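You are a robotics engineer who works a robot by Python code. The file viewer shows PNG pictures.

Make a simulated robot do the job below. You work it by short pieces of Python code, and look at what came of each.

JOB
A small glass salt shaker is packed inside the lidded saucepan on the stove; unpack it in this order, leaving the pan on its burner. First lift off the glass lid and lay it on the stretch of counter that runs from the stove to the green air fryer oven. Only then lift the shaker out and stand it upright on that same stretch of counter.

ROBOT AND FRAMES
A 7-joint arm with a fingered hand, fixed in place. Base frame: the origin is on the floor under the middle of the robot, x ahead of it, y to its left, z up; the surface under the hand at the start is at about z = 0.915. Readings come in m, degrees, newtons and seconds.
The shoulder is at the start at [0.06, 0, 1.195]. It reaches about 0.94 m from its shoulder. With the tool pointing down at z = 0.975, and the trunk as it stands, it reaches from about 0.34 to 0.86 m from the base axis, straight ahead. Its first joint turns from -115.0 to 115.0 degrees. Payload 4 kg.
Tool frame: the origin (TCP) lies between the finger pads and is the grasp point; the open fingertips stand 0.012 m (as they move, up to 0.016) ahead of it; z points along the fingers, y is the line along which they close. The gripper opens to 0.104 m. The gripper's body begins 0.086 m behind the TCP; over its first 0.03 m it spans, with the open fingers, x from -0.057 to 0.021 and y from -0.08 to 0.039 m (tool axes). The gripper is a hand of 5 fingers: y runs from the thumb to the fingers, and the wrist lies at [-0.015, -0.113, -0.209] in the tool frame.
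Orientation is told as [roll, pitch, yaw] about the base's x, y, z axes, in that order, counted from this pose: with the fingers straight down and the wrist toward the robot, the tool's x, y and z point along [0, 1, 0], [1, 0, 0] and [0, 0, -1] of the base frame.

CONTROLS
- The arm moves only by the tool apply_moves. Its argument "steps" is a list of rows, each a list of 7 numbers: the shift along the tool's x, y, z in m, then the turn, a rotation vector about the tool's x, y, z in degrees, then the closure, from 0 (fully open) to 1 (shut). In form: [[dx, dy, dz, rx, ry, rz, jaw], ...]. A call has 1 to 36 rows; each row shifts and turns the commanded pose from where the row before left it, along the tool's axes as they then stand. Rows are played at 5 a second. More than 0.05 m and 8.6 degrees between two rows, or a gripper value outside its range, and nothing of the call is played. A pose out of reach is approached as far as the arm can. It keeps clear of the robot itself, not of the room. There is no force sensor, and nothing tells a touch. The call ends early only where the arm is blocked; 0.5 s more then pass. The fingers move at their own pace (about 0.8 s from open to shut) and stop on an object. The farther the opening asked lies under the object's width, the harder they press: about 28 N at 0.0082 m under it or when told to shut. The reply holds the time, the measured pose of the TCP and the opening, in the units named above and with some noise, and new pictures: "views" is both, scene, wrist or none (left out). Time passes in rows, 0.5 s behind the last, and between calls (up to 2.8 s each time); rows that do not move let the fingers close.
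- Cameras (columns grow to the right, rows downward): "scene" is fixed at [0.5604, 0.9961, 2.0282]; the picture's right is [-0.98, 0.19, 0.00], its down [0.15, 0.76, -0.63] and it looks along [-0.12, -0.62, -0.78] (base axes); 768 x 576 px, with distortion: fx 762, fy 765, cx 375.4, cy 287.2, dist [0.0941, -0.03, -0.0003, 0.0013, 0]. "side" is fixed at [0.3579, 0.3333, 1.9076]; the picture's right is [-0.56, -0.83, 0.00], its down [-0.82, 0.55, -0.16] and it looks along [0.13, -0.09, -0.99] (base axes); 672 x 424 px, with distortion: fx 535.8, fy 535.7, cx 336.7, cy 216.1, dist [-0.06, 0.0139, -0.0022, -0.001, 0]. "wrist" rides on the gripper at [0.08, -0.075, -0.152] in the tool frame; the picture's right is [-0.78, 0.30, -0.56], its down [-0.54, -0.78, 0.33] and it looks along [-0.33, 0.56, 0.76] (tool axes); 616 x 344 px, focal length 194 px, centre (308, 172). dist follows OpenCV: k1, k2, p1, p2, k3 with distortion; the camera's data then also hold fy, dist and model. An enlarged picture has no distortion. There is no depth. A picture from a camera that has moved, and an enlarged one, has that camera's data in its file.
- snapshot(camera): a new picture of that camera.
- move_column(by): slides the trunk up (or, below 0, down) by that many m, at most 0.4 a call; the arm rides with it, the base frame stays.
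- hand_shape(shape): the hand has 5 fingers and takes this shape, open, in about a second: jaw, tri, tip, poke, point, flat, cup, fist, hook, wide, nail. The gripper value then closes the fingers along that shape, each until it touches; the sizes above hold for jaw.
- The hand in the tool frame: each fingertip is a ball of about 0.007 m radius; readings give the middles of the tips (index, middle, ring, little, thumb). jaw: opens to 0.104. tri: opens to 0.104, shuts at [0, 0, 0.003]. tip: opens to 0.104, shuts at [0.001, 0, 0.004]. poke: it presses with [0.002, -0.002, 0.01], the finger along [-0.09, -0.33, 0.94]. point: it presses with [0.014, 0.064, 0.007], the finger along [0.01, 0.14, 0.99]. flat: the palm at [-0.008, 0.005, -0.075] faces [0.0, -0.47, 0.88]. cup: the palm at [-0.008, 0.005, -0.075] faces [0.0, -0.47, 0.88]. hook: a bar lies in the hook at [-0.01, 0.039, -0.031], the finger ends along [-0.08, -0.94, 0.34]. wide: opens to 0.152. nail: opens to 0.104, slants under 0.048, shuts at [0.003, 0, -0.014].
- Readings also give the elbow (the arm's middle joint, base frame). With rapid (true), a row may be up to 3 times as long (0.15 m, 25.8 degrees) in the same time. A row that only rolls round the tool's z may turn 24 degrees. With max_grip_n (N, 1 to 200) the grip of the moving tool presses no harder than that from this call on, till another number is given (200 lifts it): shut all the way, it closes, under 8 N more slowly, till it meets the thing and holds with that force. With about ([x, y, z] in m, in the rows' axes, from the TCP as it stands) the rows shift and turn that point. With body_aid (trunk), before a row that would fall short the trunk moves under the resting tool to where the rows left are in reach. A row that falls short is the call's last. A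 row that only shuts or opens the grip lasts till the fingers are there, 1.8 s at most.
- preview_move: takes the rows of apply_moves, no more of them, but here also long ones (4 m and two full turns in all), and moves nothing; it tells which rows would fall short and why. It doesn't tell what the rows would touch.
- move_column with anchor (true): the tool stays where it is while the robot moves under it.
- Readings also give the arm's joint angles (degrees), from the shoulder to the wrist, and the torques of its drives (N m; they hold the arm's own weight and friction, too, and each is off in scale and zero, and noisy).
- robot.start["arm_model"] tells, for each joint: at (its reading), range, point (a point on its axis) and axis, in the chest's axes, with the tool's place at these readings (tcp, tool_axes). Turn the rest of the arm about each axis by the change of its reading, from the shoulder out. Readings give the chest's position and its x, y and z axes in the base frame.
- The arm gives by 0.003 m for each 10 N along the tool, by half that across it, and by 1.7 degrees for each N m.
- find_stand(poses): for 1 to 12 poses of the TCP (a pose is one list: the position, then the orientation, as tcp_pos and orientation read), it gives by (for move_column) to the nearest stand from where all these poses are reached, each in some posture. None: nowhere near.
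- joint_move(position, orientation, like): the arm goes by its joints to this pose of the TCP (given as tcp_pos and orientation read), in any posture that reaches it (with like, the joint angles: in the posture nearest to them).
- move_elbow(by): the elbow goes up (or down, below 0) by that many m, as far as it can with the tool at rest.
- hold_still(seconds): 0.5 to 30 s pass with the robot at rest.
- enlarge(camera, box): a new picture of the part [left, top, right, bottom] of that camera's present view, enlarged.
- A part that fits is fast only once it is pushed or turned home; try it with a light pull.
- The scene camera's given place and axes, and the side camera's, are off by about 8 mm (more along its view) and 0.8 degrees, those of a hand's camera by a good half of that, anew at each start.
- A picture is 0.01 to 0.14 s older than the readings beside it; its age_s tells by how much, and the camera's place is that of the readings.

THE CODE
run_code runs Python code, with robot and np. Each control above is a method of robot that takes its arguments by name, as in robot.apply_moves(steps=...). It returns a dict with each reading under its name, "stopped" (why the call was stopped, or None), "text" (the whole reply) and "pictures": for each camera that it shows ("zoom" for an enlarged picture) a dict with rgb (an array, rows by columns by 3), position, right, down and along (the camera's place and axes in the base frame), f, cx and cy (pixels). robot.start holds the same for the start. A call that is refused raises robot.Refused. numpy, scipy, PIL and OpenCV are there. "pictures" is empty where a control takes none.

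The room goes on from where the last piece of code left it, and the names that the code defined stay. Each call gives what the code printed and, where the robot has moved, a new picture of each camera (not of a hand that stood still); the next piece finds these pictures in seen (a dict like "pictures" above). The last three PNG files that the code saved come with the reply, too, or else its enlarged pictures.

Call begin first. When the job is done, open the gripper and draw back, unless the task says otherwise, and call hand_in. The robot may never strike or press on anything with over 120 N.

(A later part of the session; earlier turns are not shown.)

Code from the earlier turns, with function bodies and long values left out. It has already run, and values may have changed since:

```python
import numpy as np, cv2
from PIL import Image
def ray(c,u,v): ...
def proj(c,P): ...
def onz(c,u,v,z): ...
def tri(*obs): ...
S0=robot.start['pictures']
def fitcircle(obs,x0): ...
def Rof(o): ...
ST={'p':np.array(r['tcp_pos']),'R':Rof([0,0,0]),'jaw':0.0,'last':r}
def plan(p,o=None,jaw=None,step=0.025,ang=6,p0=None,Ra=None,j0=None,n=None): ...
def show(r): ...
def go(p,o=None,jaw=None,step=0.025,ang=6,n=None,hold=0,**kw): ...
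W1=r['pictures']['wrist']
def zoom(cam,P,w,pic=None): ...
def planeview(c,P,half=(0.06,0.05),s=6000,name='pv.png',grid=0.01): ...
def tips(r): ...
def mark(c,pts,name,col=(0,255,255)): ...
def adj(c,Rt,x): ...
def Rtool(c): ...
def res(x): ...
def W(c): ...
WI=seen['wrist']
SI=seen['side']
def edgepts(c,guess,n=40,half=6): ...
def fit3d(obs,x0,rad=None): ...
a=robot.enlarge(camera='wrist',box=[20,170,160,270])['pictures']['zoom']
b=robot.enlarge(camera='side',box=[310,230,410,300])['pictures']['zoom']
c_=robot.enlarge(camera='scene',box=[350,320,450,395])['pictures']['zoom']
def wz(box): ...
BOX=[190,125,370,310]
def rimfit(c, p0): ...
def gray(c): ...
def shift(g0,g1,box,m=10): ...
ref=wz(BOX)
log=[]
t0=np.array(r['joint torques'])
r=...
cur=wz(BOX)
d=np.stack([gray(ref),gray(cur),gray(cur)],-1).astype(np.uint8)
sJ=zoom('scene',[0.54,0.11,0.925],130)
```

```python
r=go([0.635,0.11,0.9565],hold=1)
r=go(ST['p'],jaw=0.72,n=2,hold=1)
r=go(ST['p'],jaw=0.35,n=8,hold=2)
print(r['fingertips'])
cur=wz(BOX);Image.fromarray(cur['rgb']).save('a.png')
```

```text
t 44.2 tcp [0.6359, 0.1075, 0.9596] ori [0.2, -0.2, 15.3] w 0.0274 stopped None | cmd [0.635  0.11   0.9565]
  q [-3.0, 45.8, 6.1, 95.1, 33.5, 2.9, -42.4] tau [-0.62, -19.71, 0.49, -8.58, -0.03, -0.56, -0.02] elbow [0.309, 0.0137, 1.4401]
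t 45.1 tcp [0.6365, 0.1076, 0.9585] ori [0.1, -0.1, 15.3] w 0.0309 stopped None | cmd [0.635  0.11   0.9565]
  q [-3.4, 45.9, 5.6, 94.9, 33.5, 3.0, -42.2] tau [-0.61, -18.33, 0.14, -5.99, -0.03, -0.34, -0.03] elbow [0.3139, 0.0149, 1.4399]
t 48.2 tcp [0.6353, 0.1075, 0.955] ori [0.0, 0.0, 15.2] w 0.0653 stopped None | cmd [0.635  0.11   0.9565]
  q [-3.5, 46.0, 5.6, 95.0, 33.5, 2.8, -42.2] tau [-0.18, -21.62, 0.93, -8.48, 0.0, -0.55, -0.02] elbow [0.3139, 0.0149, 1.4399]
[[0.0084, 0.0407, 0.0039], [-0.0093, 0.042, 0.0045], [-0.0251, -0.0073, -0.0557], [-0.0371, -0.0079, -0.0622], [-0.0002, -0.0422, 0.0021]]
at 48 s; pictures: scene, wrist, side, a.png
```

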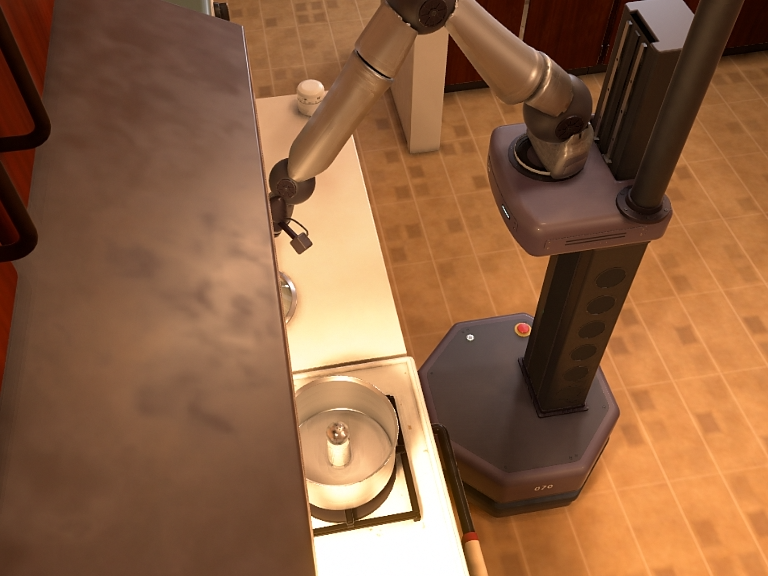

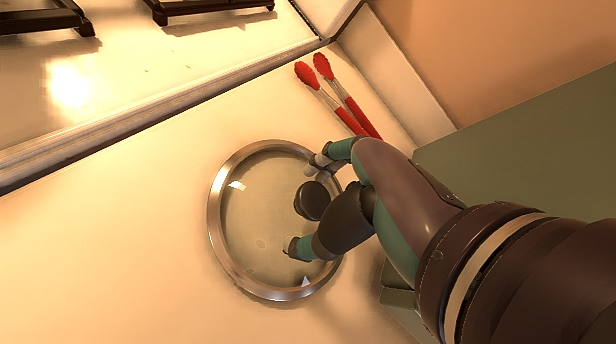

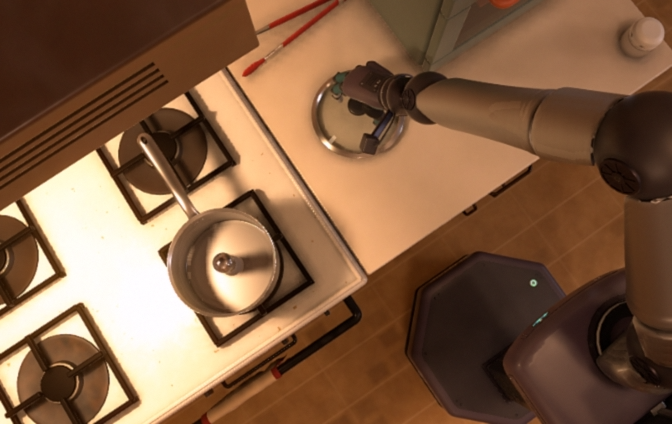

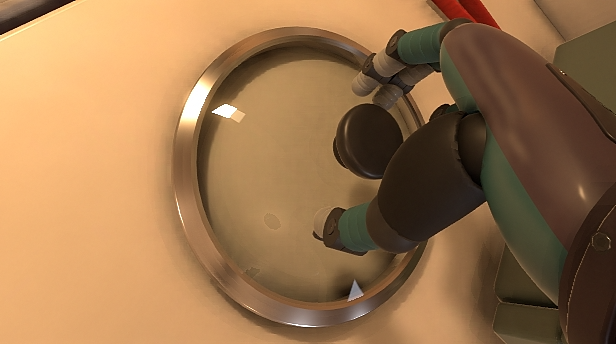

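```python
r=go([0.635,0.11,1.0],step=0.012)
r=go([0.56,0.15,1.15],[0,0,25],step=0.025)
r=go([0.50,0.33,1.13],[0,0,50],hold=2)
zK=zoom('wrist',[0.518,0.46,1.0],150)
sK=zoom('scene',[0.512,0.46,1.0],130)
r=go([0.518,0.46,1.12],[0,0,35],hold=2)
zL=zoom('wrist',[0.518,0.46,1.0],150)
```

```text
t 49.5 tcp [0.6361, 0.1086, 0.9994] ori [0.0, -0.1, 15.2] w 0.0653 stopped None | cmd [0.635 0.11  1.   ]
  q [-8.0, 40.6, -0.4, 95.1, 33.3, 8.8, -38.9] tau [-0.52, -21.15, -0.16, -9.62, -0.02, -0.5, 0.01] elbow [0.2847, 0.0328, 1.4608]
t 51.4 tcp [0.5623, 0.1491, 1.1494] ori [-0.2, 0.0, 25.1] w 0.0654 stopped None | cmd [0.56 0.15 1.15]
  q [-21.5, 17.8, -11.4, 101.4, 25.5, 26.8, -32.6] tau [-0.61, -15.54, -0.88, -11.6, 0.1, -0.55, 0.03] elbow [0.1589, 0.0416, 1.5262]
t 53.5 tcp [0.4994, 0.3259, 1.1297] ori [-0.1, 0.3, 50.3] w 0.0654 stopped None | cmd [0.5  0.33 1.13]
  q [-30.1, 23.3, 1.3, 96.8, 24.5, 26.6, -37.9] tau [0.24, -16.33, 0.5, -11.52, 0.28, -0.51, -0.04] elbow [0.18, 0.0702, 1.5165]
t 55.3 tcp [0.515, 0.458, 1.1209] ori [-0.1, 0.0, 35.2] w 0.0654 stopped None | cmd [0.518 0.46  1.12 ]
  q [-59.2, 38.3, -21.3, 77.5, 12.6, 29.7, 2.4] tau [-0.44, -20.99, -2.46, -11.85, -0.05, -0.81, -0.01] elbow [0.1693, 0.1871, 1.4718]
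at 55 s; pictures: scene, wrist, side, 107_zoom.png, 109_zoom.png, 112_zoom.png
```

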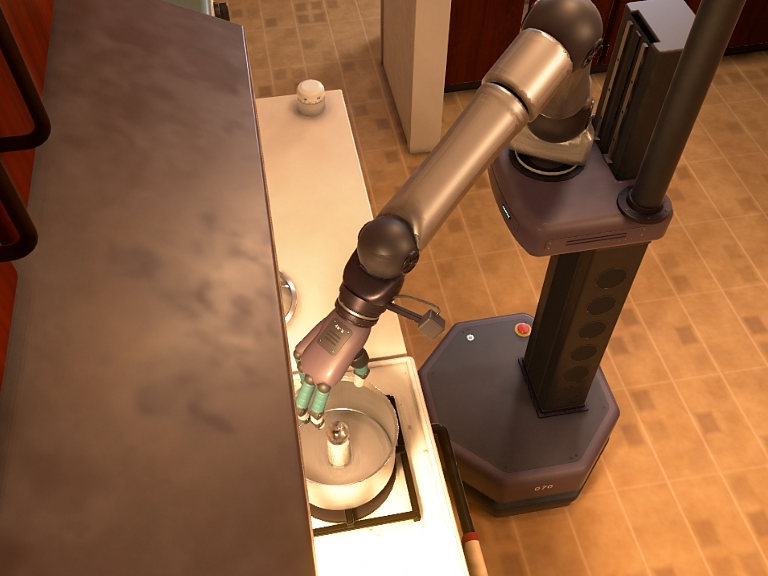

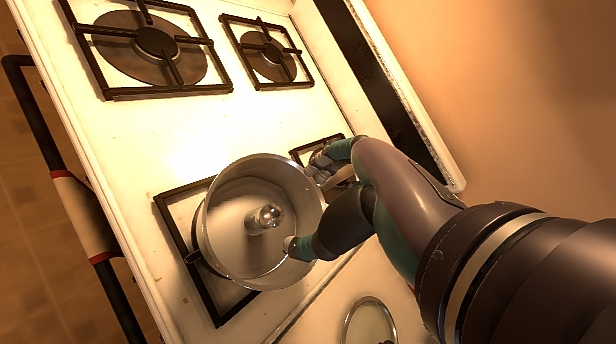

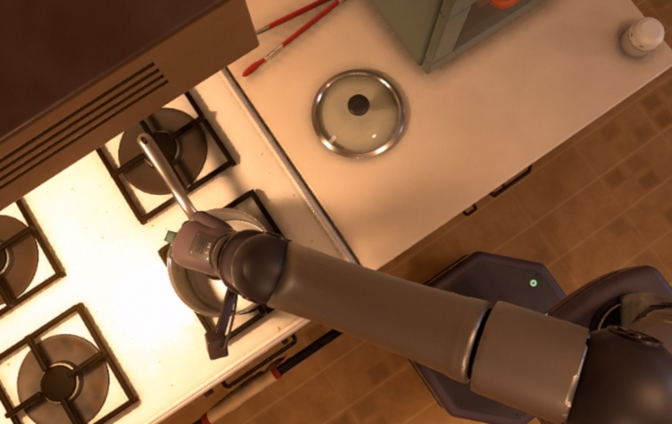

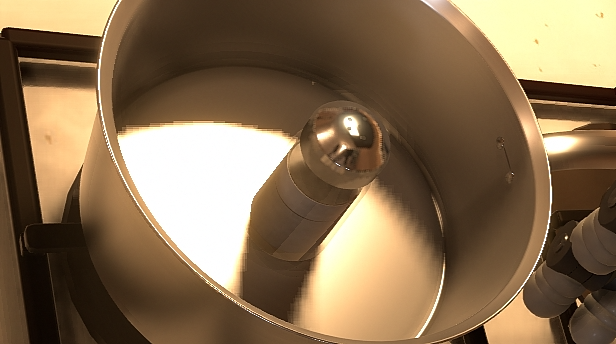

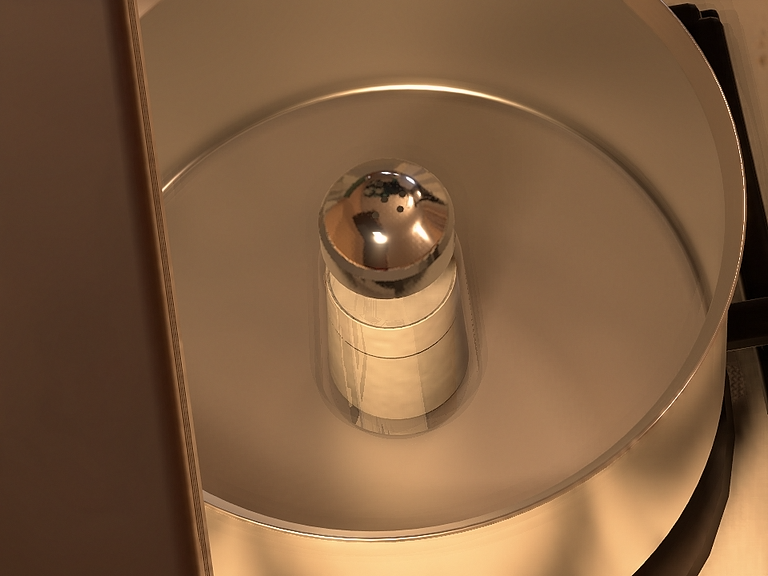

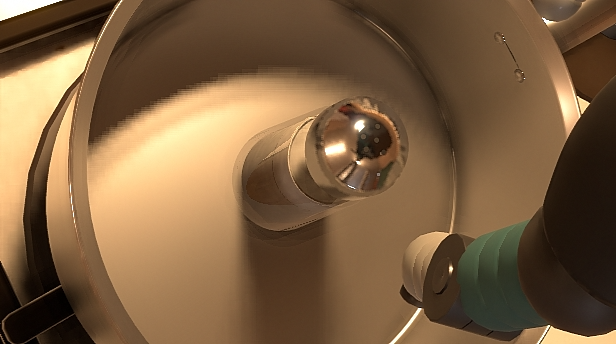

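```python
C,e=tri((W(zK),355,127),(W(zL),371,140),(sK,388-45,192+6));print(C,e)
print(tri((W(zK),355,127),(W(zL),371,140)))
print(tri((W(zK),355,127),(W(zL),371,140),(sK,388-32,192+4)))
_=planeview(W(zK),[0.518,0.460,1.0],half=(0.05,0.06),name='a.png')
sK2=dict(sK);sK2['cx']=sK['cx']+40;sK2['cy']=sK['cy']-6
_=planeview(sK2,[0.518,0.460,1.0],half=(0.05,0.07),name='b.png')
_=planeview(W(zL),[0.518,0.460,1.0],half=(0.05,0.07),name='c.png')
```

```text
[0.5193 0.4588 1.0463] [0.0018120205124041054, 0.0008808536980683583, 0.0024048548929495686]
(array([0.5186, 0.4597, 1.0455]), [0.0007280304954458934, 0.0007280304954460178])
(array([0.5177, 0.4588, 1.0477]), [0.0010197522156824895, 0.001128597745898737, 0.0008707040692271397])
at 55 s; pictures: a.png, b.png, c.png
```

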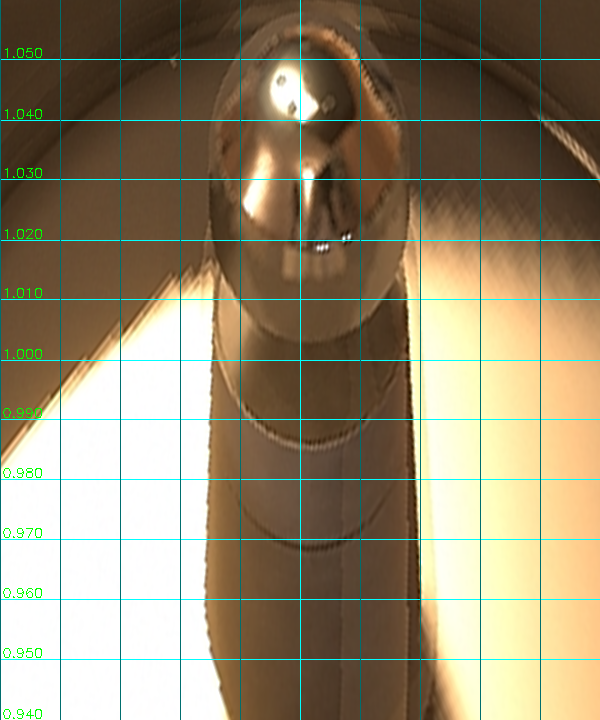

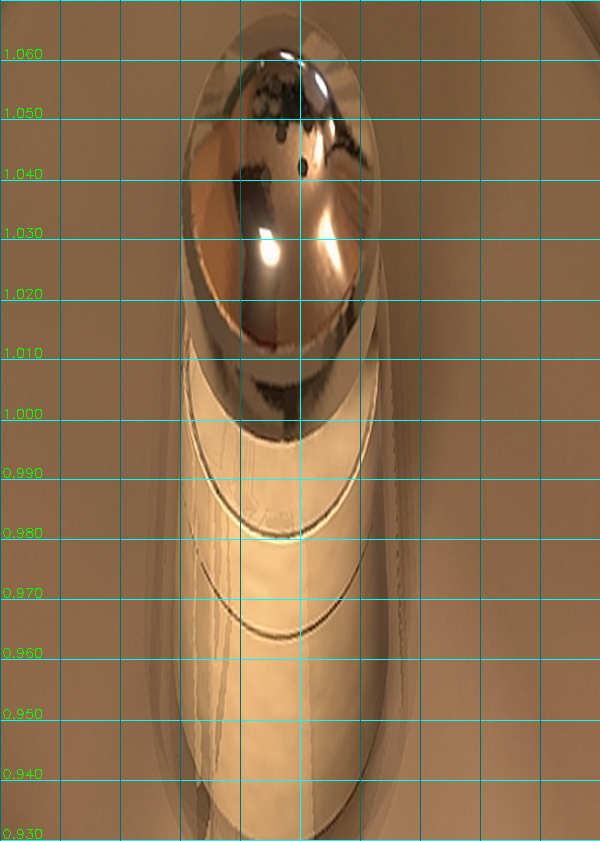

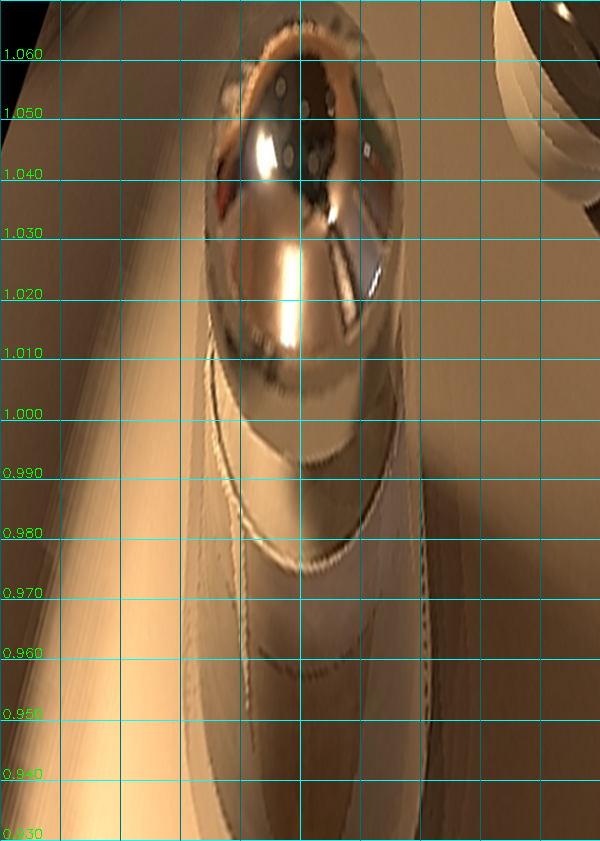

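```python
r=go([0.519,0.461,1.06],jaw=0.4,step=0.012,hold=1)
r=go([0.519,0.461,1.016],step=0.008,hold=2);rM=r
print(r['fingertips']);TM=tips(r);print(TM)
zM=zoom('wrist',[0.518,0.46,1.015],170)
sM=zoom('scene',[0.510,0.46,1.015],150)
mark(W(zM),[r['tcp_pos'],[r['tcp_pos'][0],r['tcp_pos'][1],1.046],TM[0],TM[1],TM[4]],'a.png')
Image.fromarray(sM['rgb']).save('b.png')
```

```text
t 57.1 tcp [0.5184, 0.4571, 1.061] ori [-0.1, 0.0, 35.3] w 0.0609 stopped None | cmd [0.519 0.461 1.06 ]
  q [-57.4, 43.2, -18.7, 80.0, 13.7, 22.1, 1.4] tau [0.13, -22.43, -2.04, -10.38, 0.01, -0.83, -0.05] elbow [0.1896, 0.2026, 1.4513]
t 58.7 tcp [0.5186, 0.4592, 1.0159] ori [-0.1, 0.0, 35.3] w 0.0609 stopped None | cmd [0.519 0.461 1.016]
  q [-56.2, 47.3, -16.7, 80.9, 14.3, 16.8, 1.1] tau [0.1, -22.49, -2.0, -9.77, 0.02, -0.84, -0.03] elbow [0.2017, 0.2118, 1.4314]
[[0.0079, 0.0382, 0.004], [-0.0089, 0.0387, 0.0036], [-0.0251, -0.0073, -0.0557], [-0.0371, -0.0079, -0.0622], [0.001, -0.0389, 0.0032]]
[[0.5452 0.4877 1.0119]
 [0.5553 0.4743 1.0123]
 [0.5271 0.4346 1.0716]
 [0.5335 0.4244 1.0782]
 [0.4863 0.4375 1.0127]]
at 59 s; pictures: scene, wrist, side, a.png, b.png
```

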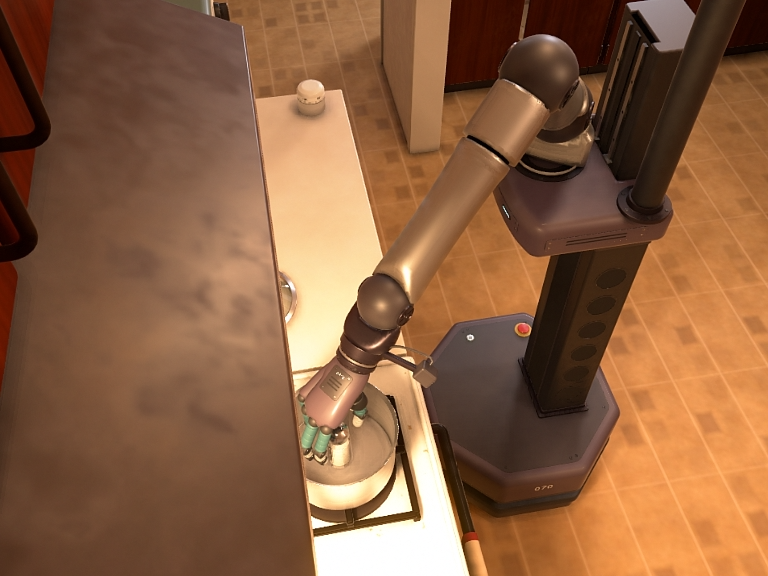

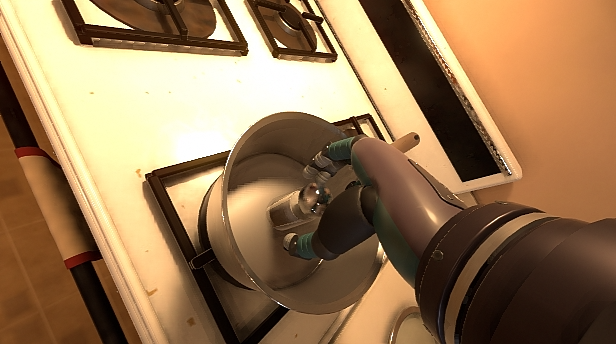

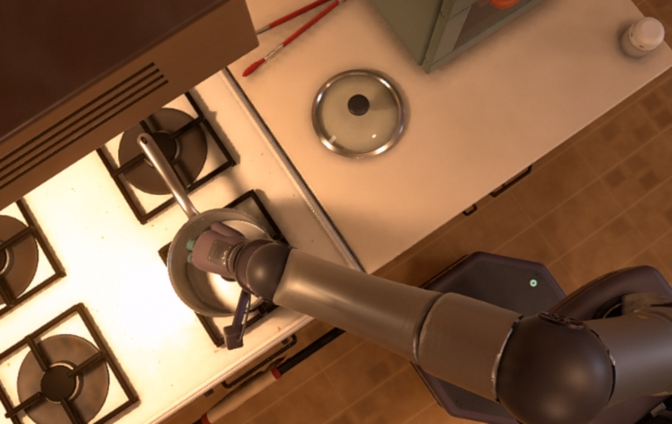

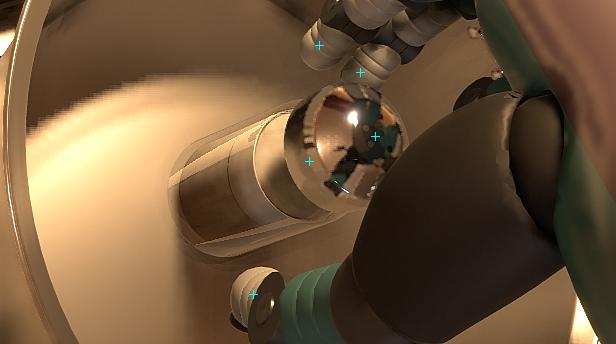

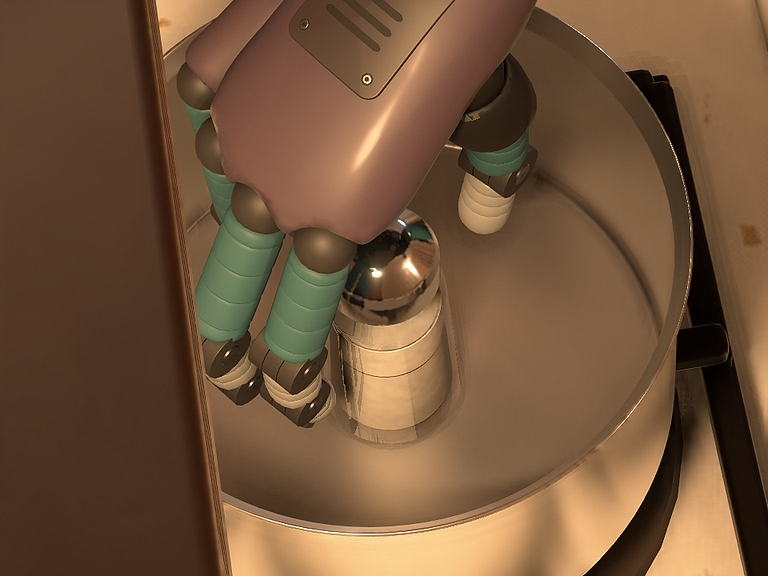

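```python
r=go([0.519,0.4615,1.013],hold=1,max_grip_n=12)
r=go(ST['p'],jaw=0.58,n=3,hold=1)
r=go(ST['p'],jaw=0.70,n=5,hold=1);print(r['fingertips'])
zN0=zoom('wrist',[0.518,0.46,1.015],170)
r=go(ST['p'],jaw=0.85,n=3,hold=2);rN=r
print(r['fingertips']);print(tips(r))
zN=zoom('wrist',[0.518,0.46,1.015],170)
sN=zoom('scene',[0.510,0.46,1.015],150)
```

```text
t 59.3 tcp [0.5194, 0.4587, 1.0122] ori [-0.1, 0.0, 35.3] w 0.0609 stopped None | cmd [0.519  0.4615 1.013 ]
  q [-56.2, 47.7, -16.7, 81.0, 14.3, 16.5, 1.1] tau [0.09, -22.6, -1.96, -9.96, 0.01, -0.84, -0.01] elbow [0.2092, 0.2144, 1.4295]
t 60.8 tcp [0.5194, 0.4585, 1.012] ori [-0.1, 0.0, 35.3] w 0.0434 stopped None | cmd [0.519  0.4615 1.013 ]
  q [-56.2, 47.7, -16.7, 81.0, 14.3, 16.4, 1.1] tau [-0.23, -23.15, -2.2, -10.07, -0.02, -0.75, -0.02] elbow [0.2092, 0.2144, 1.4295]
t 62.7 tcp [0.5194, 0.4586, 1.0121] ori [-0.1, 0.0, 35.3] w 0.0314 stopped None | cmd [0.519  0.4615 1.013 ]
  q [-56.2, 47.7, -16.7, 81.0, 14.3, 16.4, 1.1] tau [-0.32, -22.76, -2.33, -10.24, -0.02, -0.67, -0.01] elbow [0.2092, 0.2144, 1.4295]
[[0.0092, 0.0236, 0.0035], [-0.0093, 0.0238, 0.0039], [-0.0252, -0.0073, -0.0637], [-0.0359, -0.0072, -0.0681], [-0.0002, -0.0218, 0.0027]]
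t 63.8 tcp [0.5195, 0.4586, 1.0121] ori [-0.1, 0.0, 35.3] w 0.031 stopped None | cmd [0.519  0.4615 1.013 ]
  q [-56.2, 47.7, -16.7, 81.0, 14.3, 16.4, 1.2] tau [-0.32, -22.91, -2.28, -9.93, -0.02, -0.65, -0.02] elbow [0.2092, 0.2144, 1.4295]
[[0.0092, 0.0236, 0.0035], [-0.0086, 0.0226, 0.0042], [-0.0249, -0.0047, -0.0655], [-0.0364, -0.0052, -0.0697], [-0.0002, -0.0218, 0.0027]]
[[0.5334 0.4797 1.0086]
 [0.5429 0.4646 1.0079]
 [0.53   0.4357 1.0776]
 [0.5362 0.426  1.0819]
 [0.5018 0.4458 1.0094]]
at 64 s; pictures: scene, wrist, side, 125_zoom.png, 128_zoom.png, 130_zoom.png
```

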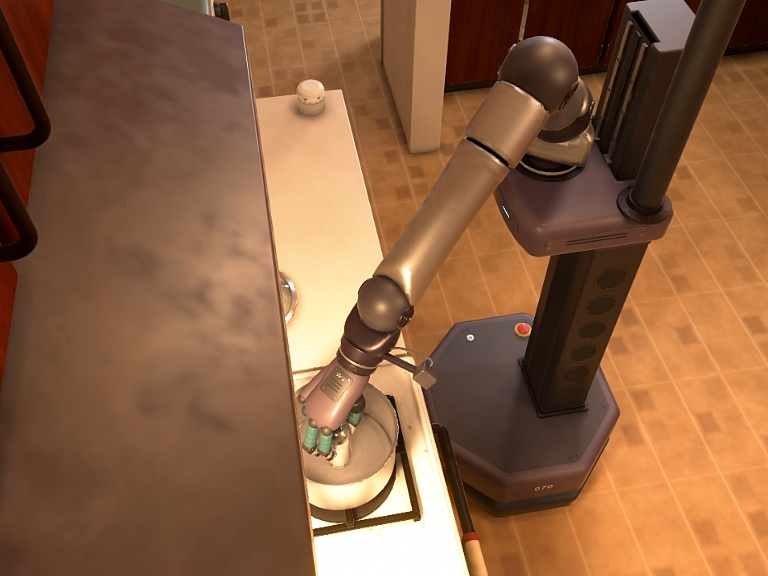

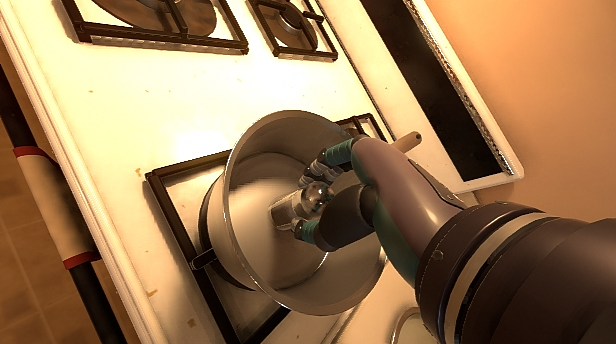

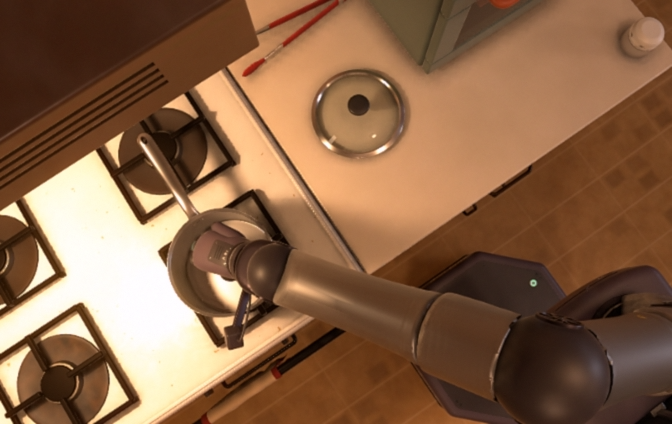

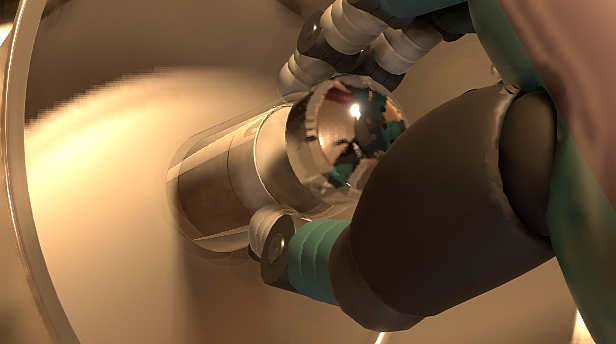

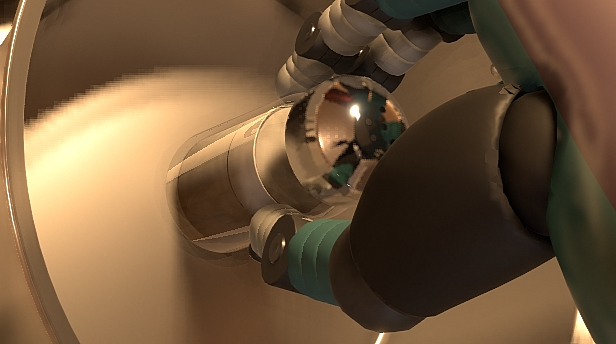

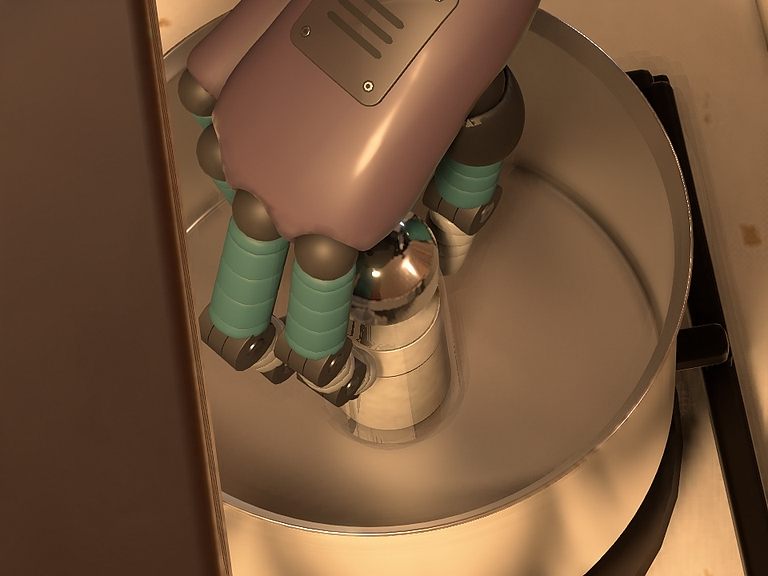

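```python
BOX2=[240,160,360,245]
ref2=wz(BOX2)
r=go(ST['p']+[0,0,0.025],step=0.005,hold=2)
cur=wz(BOX2);print(r['fingertips'])
d=np.stack([gray(ref2),gray(cur),gray(cur)],-1).astype(np.uint8);Image.fromarray(d).save('b.png');Image.fromarray(cur['rgb']).save('a.png')
sO=zoom('scene',[0.510,0.46,1.025],150);Image.fromarray(sO['rgb']).save('c.png')
```

```text
t 65.3 tcp [0.5187, 0.4584, 1.0378] ori [-0.1, 0.0, 35.3] w 0.0309 stopped None | cmd [0.519  0.4615 1.038 ]
  q [-56.9, 45.3, -17.6, 80.6, 13.7, 19.3, 1.6] tau [-0.45, -24.0, -2.53, -11.46, -0.05, -0.78, 0.01] elbow [0.1952, 0.2101, 1.443]
[[0.0092, 0.0236, 0.0035], [-0.0086, 0.0226, 0.0042], [-0.0249, -0.0047, -0.0655], [-0.0364, -0.0052, -0.0697], [-0.0002, -0.0218, 0.0027]]
at 65 s; pictures: scene, wrist, side, b.png, a.png, c.png
```

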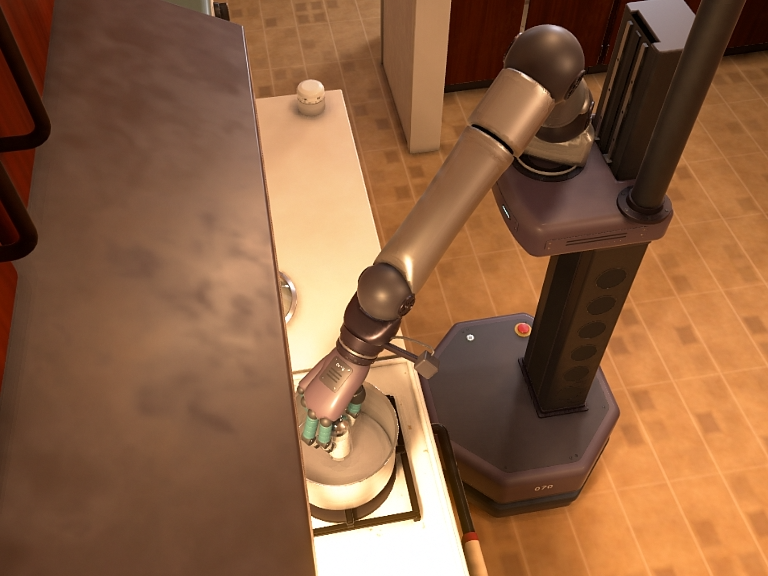

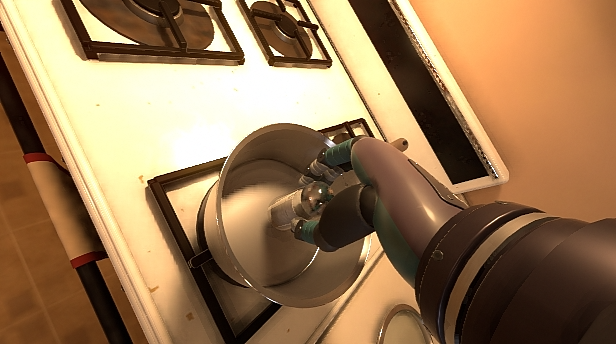

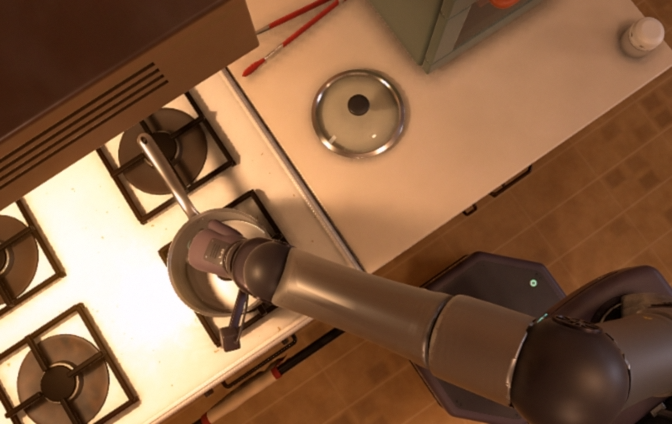

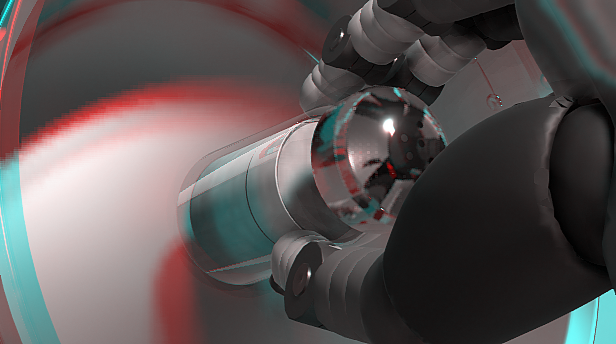

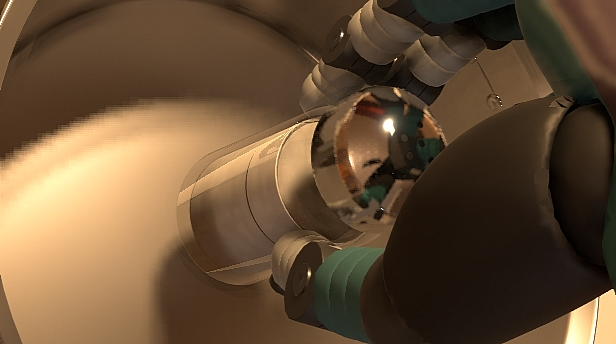

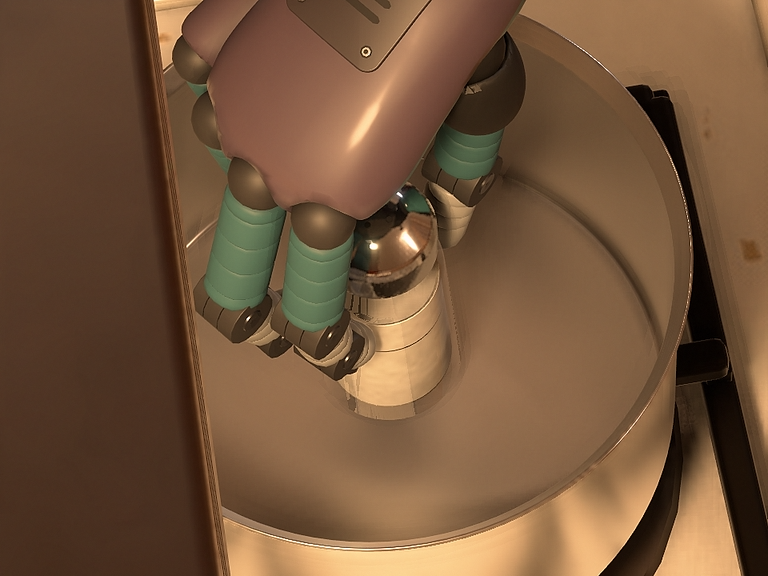

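```python
r=go([0.519,0.4615,1.16],step=0.012,hold=1)
r=go([0.47,0.13,1.16],[0,0,22],step=0.016)
r=go([0.465,0.125,1.01],step=0.014,hold=2);rP=r
cur=wz(BOX2);print(r['fingertips'])
d=np.stack([gray(ref2),gray(cur),gray(cur)],-1).astype(np.uint8);Image.fromarray(d).save('b.png')
sP=zoom('scene',[0.457,0.125,0.975],130);Image.fromarray(sP['rgb']).save('c.png')
```

```text
t 68.1 tcp [0.5181, 0.4597, 1.1594] ori [-0.2, 0.0, 35.3] w 0.0307 stopped None | cmd [0.519  0.4615 1.16  ]
  q [-59.5, 36.4, -22.4, 74.0, 12.0, 35.2, 2.6] tau [0.13, -22.41, -2.44, -12.86, -0.05, -0.78, -0.01] elbow [0.1657, 0.1789, 1.478]
t 72.9 tcp [0.4689, 0.1278, 1.1614] ori [0.1, 0.1, 22.2] w 0.0314 stopped None | cmd [0.47 0.13 1.16]
  q [-38.4, 2.4, -26.2, 117.5, 16.6, 24.6, -22.6] tau [0.07, -8.72, -0.42, -12.26, 0.06, -0.69, 0.01] elbow [0.074, 0.0099, 1.5455]
t 75.8 tcp [0.465, 0.1209, 1.0102] ori [0.1, 0.2, 22.2] w 0.0307 stopped None | cmd [0.465 0.125 1.01 ]
  q [-20.6, 22.0, -9.7, 127.0, 120.3, 10.8, -127.2] tau [-0.58, -13.42, -0.68, -7.33, 0.18, 0.69, -0.03] elbow [0.1825, 0.0434, 1.5191]
[[0.0082, 0.0228, 0.0034], [-0.0086, 0.0226, 0.0042], [-0.0249, -0.0047, -0.0655], [-0.0364, -0.0052, -0.0697], [-0.0009, -0.021, 0.0026]]
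at 76 s; pictures: scene, wrist, side, b.png, c.png
```

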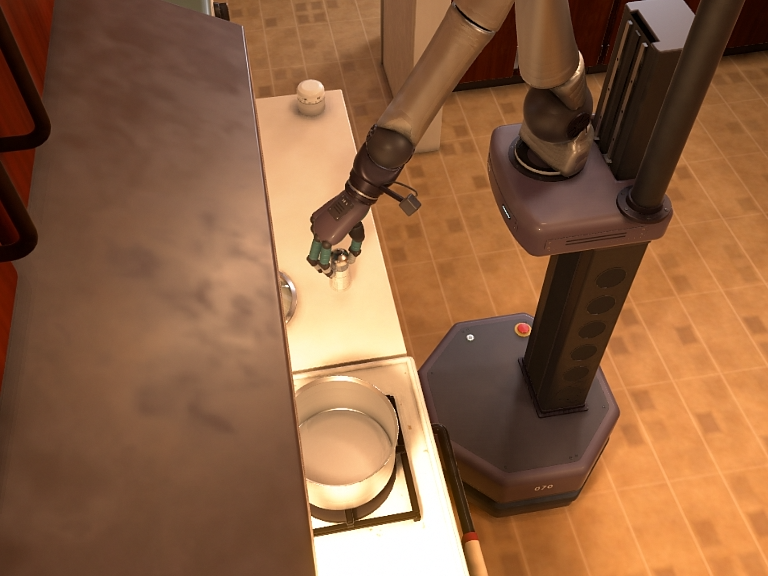

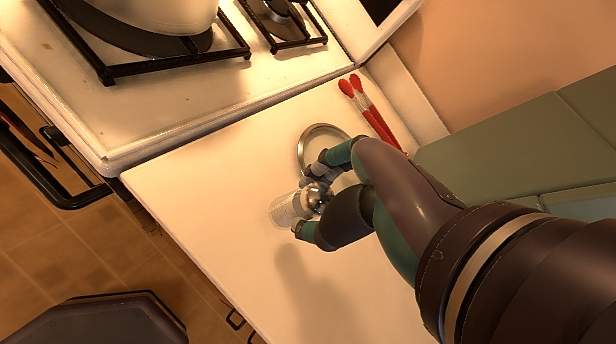

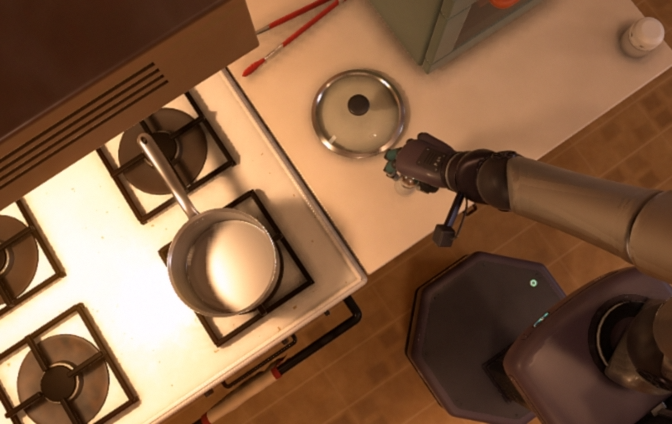

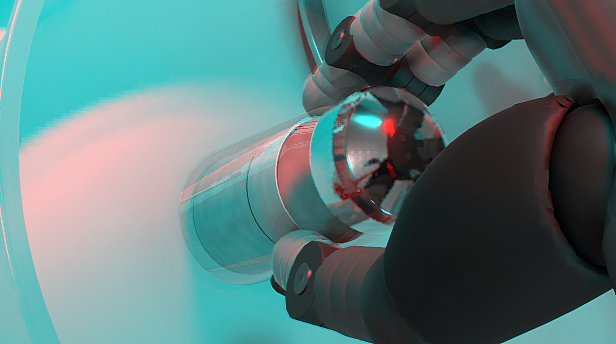

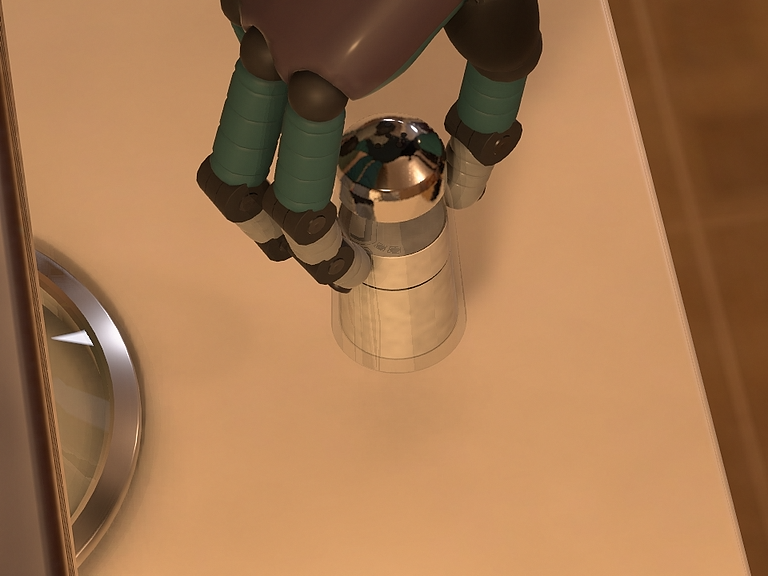

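```python
print(robot.preview_move(steps=plan([0.465,0.125,0.96],step=0.01)[0])['text'])
r=go([0.465,0.125,0.984],step=0.006,hold=1)
r=go([0.465,0.125,0.981],hold=1)
ref3=wz(BOX2);t0=np.array(r['joint torques'])
for z in np.arange(0.9785,0.9655,-0.002):
    r=go([0.465,0.125,z],hold=1);dt=np.array(r['joint torques'])-t0
    if dt[3]>0.9 and dt[1]>0.9: print('touch',dt);break
cur=wz(BOX2)
d=np.stack([gray(ref3),gray(cur),gray(cur)],-1).astype(np.uint8);Image.fromarray(d).save('b.png');Image.fromarray(cur['rgb']).save('a.png')
sQ=zoom('scene',[0.457,0.125,0.95],130);Image.fromarray(sQ['rgb']).save('c.png')
```

```text
every row is in reach
fingertips at the last pose, as now bent (base frame): [[0.484, 0.138, 0.957], [0.49, 0.122, 0.957], [0.47, 0.097, 1.026], [0.475, 0.085, 1.031], [0.446, 0.113, 0.958]]
t 77.2 tcp [0.4655, 0.1221, 0.9858] ori [0.1, 0.2, 22.2] w 0.0307 stopped None | cmd [0.465 0.125 0.984]
  q [-27.3, 27.3, -17.2, 127.1, 130.0, 16.3, -134.7] tau [-0.57, -14.2, -1.46, -6.43, 0.22, 0.77, -0.04] elbow [0.2018, 0.0744, 1.5073]
t 77.7 tcp [0.4656, 0.1204, 0.9832] ori [0.0, 0.2, 22.2] w 0.0307 stopped None | cmd [0.465 0.125 0.981]
  q [-27.5, 28.0, -17.7, 127.0, 130.5, 17.0, -135.2] tau [-0.68, -14.99, -1.42, -6.11, 0.23, 0.76, -0.03] elbow [0.2081, 0.0764, 1.5031]
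t 78.3 tcp [0.4652, 0.1211, 0.9796] ori [-0.1, 0.2, 22.3] w 0.0307 stopped None | cmd [0.465  0.125  0.9785]
  q [-27.9, 28.5, -18.1, 127.0, 131.2, 17.4, -135.7] tau [-0.51, -14.75, -1.48, -6.13, 0.22, 0.75, -0.03] elbow [0.2078, 0.0809, 1.5039]
t 78.8 tcp [0.466, 0.1209, 0.9777] ori [0.0, 0.2, 22.2] w 0.0307 stopped None | cmd [0.465  0.125  0.9765]
  q [-28.4, 29.0, -18.6, 127.1, 131.9, 17.9, -136.1] tau [-0.58, -14.81, -1.51, -6.0, 0.21, 0.76, -0.03] elbow [0.2079, 0.0799, 1.4997]
t 79.3 tcp [0.466, 0.1212, 0.9767] ori [0.0, 0.1, 22.2] w 0.0307 stopped None | cmd [0.465  0.125  0.9745]
  q [-28.7, 29.4, -19.0, 127.1, 132.5, 18.3, -136.5] tau [-0.66, -14.53, -1.58, -6.57, 0.25, 0.79, -0.03] elbow [0.2096, 0.082, 1.4995]
t 79.9 tcp [0.4635, 0.121, 0.9743] ori [-0.1, 0.2, 22.4] w 0.0307 stopped None | cmd [0.465  0.125  0.9725]
  q [-29.1, 29.9, -19.4, 127.1, 133.0, 18.8, -136.9] tau [-0.58, -14.48, -1.66, -6.71, 0.28, 0.75, -0.03] elbow [0.2109, 0.0847, 1.5005]
t 80.7 tcp [0.4648, 0.1218, 0.971] ori [-0.2, 0.2, 22.2] w 0.0308 stopped None | cmd [0.465  0.125  0.9705]
  q [-29.6, 30.5, -19.8, 127.1, 133.9, 19.3, -137.4] tau [-0.61, -14.67, -1.75, -5.89, 0.26, 0.82, -0.04] elbow [0.2145, 0.086, 1.4999]
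t 81.2 tcp [0.4659, 0.1229, 0.9702] ori [-0.1, 0.1, 22.2] w 0.0308 stopped None | cmd [0.465  0.125  0.9685]
  q [-29.8, 30.9, -20.0, 127.0, 134.2, 19.7, -137.6] tau [-0.43, -14.18, -1.69, -6.3, 0.22, 0.77, -0.03] elbow [0.2176, 0.089, 1.4936]
t 81.7 tcp [0.466, 0.1225, 0.9697] ori [0.0, 0.0, 22.2] w 0.0308 stopped None | cmd [0.465  0.125  0.9665]
  q [-29.8, 31.1, -20.2, 127.0, 134.3, 20.0, -137.7] tau [-0.56, -12.89, -1.75, -4.57, 0.18, 0.43, -0.07] elbow [0.2189, 0.09, 1.4944]
touch [ 0.12  2.1  -0.33  1.54 -0.05 -0.33 -0.04]
at 82 s; pictures: scene, wrist, side, b.png, a.png, c.png
```

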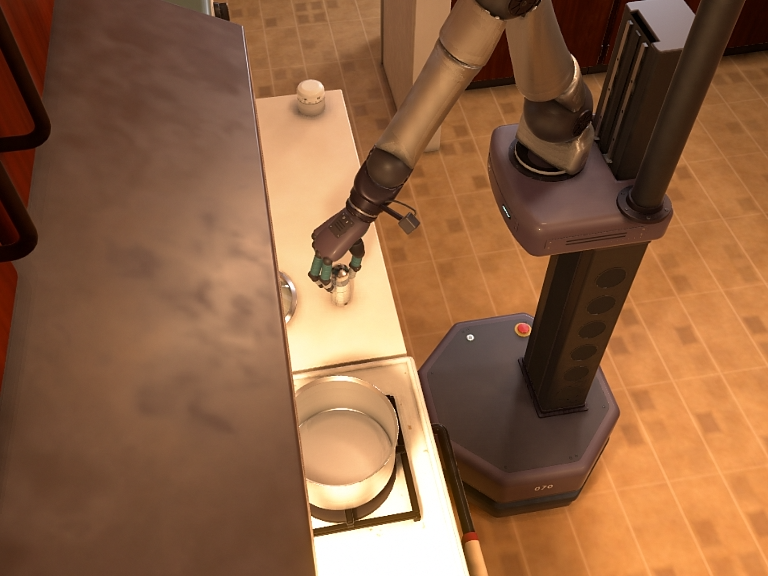

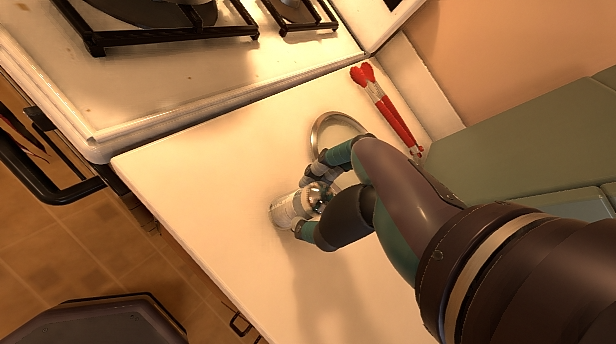

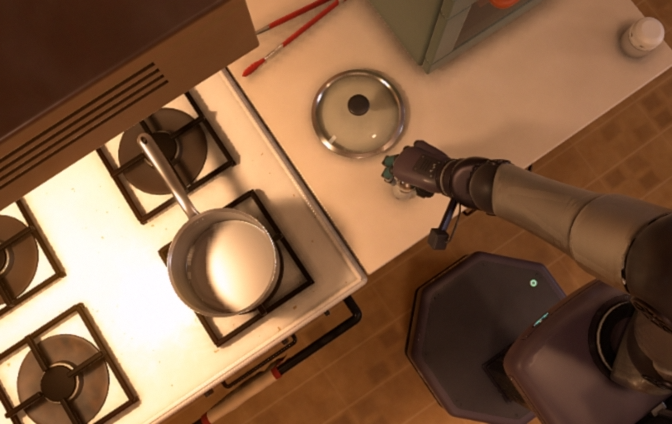

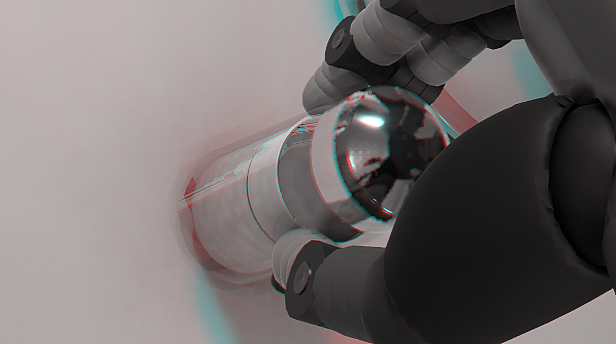

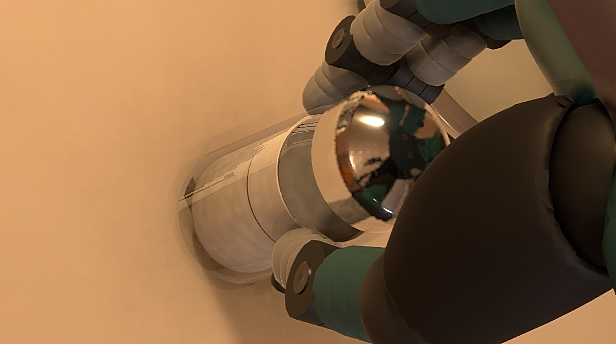

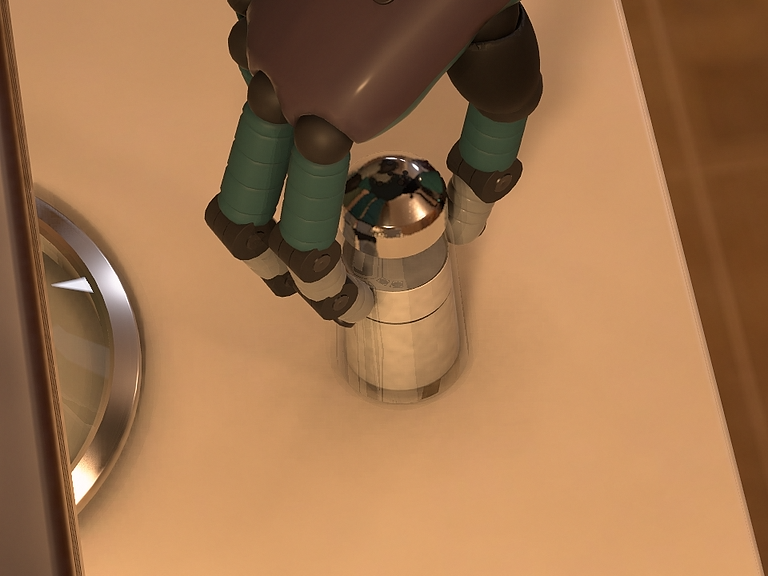

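```python
r=go([0.465,0.1245,0.968],hold=1)
r=go(ST['p'],jaw=0.70,n=2,hold=1)
r=go(ST['p'],jaw=0.3,n=9,hold=2);print(r['fingertips'])
cur=wz(BOX2)
sQ=zoom('scene',[0.457,0.125,0.95],130)
```

```text
t 82.2 tcp [0.4659, 0.1224, 0.9698] ori [0.0, 0.0, 22.2] w 0.0311 stopped None | cmd [0.465  0.1245 0.968 ]
  q [-29.8, 31.1, -20.2, 127.0, 134.3, 20.0, -137.7] tau [0.55, -14.01, -1.34, -4.43, 0.02, 0.2, -0.01] elbow [0.2189, 0.09, 1.4944]
t 83.5 tcp [0.466, 0.1212, 0.9687] ori [-0.1, 0.1, 22.2] w 0.0321 stopped None | cmd [0.465  0.1245 0.968 ]
  q [-29.7, 31.1, -20.2, 127.0, 134.2, 19.9, -137.7] tau [0.03, -13.84, -1.22, -4.52, 0.0, 0.25, -0.01] elbow [0.2189, 0.09, 1.4944]
t 87.5 tcp [0.467, 0.1208, 0.9677] ori [0.0, 0.2, 22.3] w 0.0733 stopped None | cmd [0.465  0.1245 0.968 ]
  q [-29.8, 31.2, -20.2, 127.0, 134.2, 20.0, -137.7] tau [-0.15, -14.65, -1.35, -5.7, 0.16, 0.65, -0.01] elbow [0.2151, 0.0906, 1.495]
[[0.009, 0.0423, 0.0036], [-0.0093, 0.0433, 0.0039], [-0.0248, -0.0069, -0.0547], [-0.0363, -0.0087, -0.0616], [0.0002, -0.0437, 0.0034]]
at 88 s; pictures: scene, wrist, side, 163_zoom.png, 165_zoom.png
```

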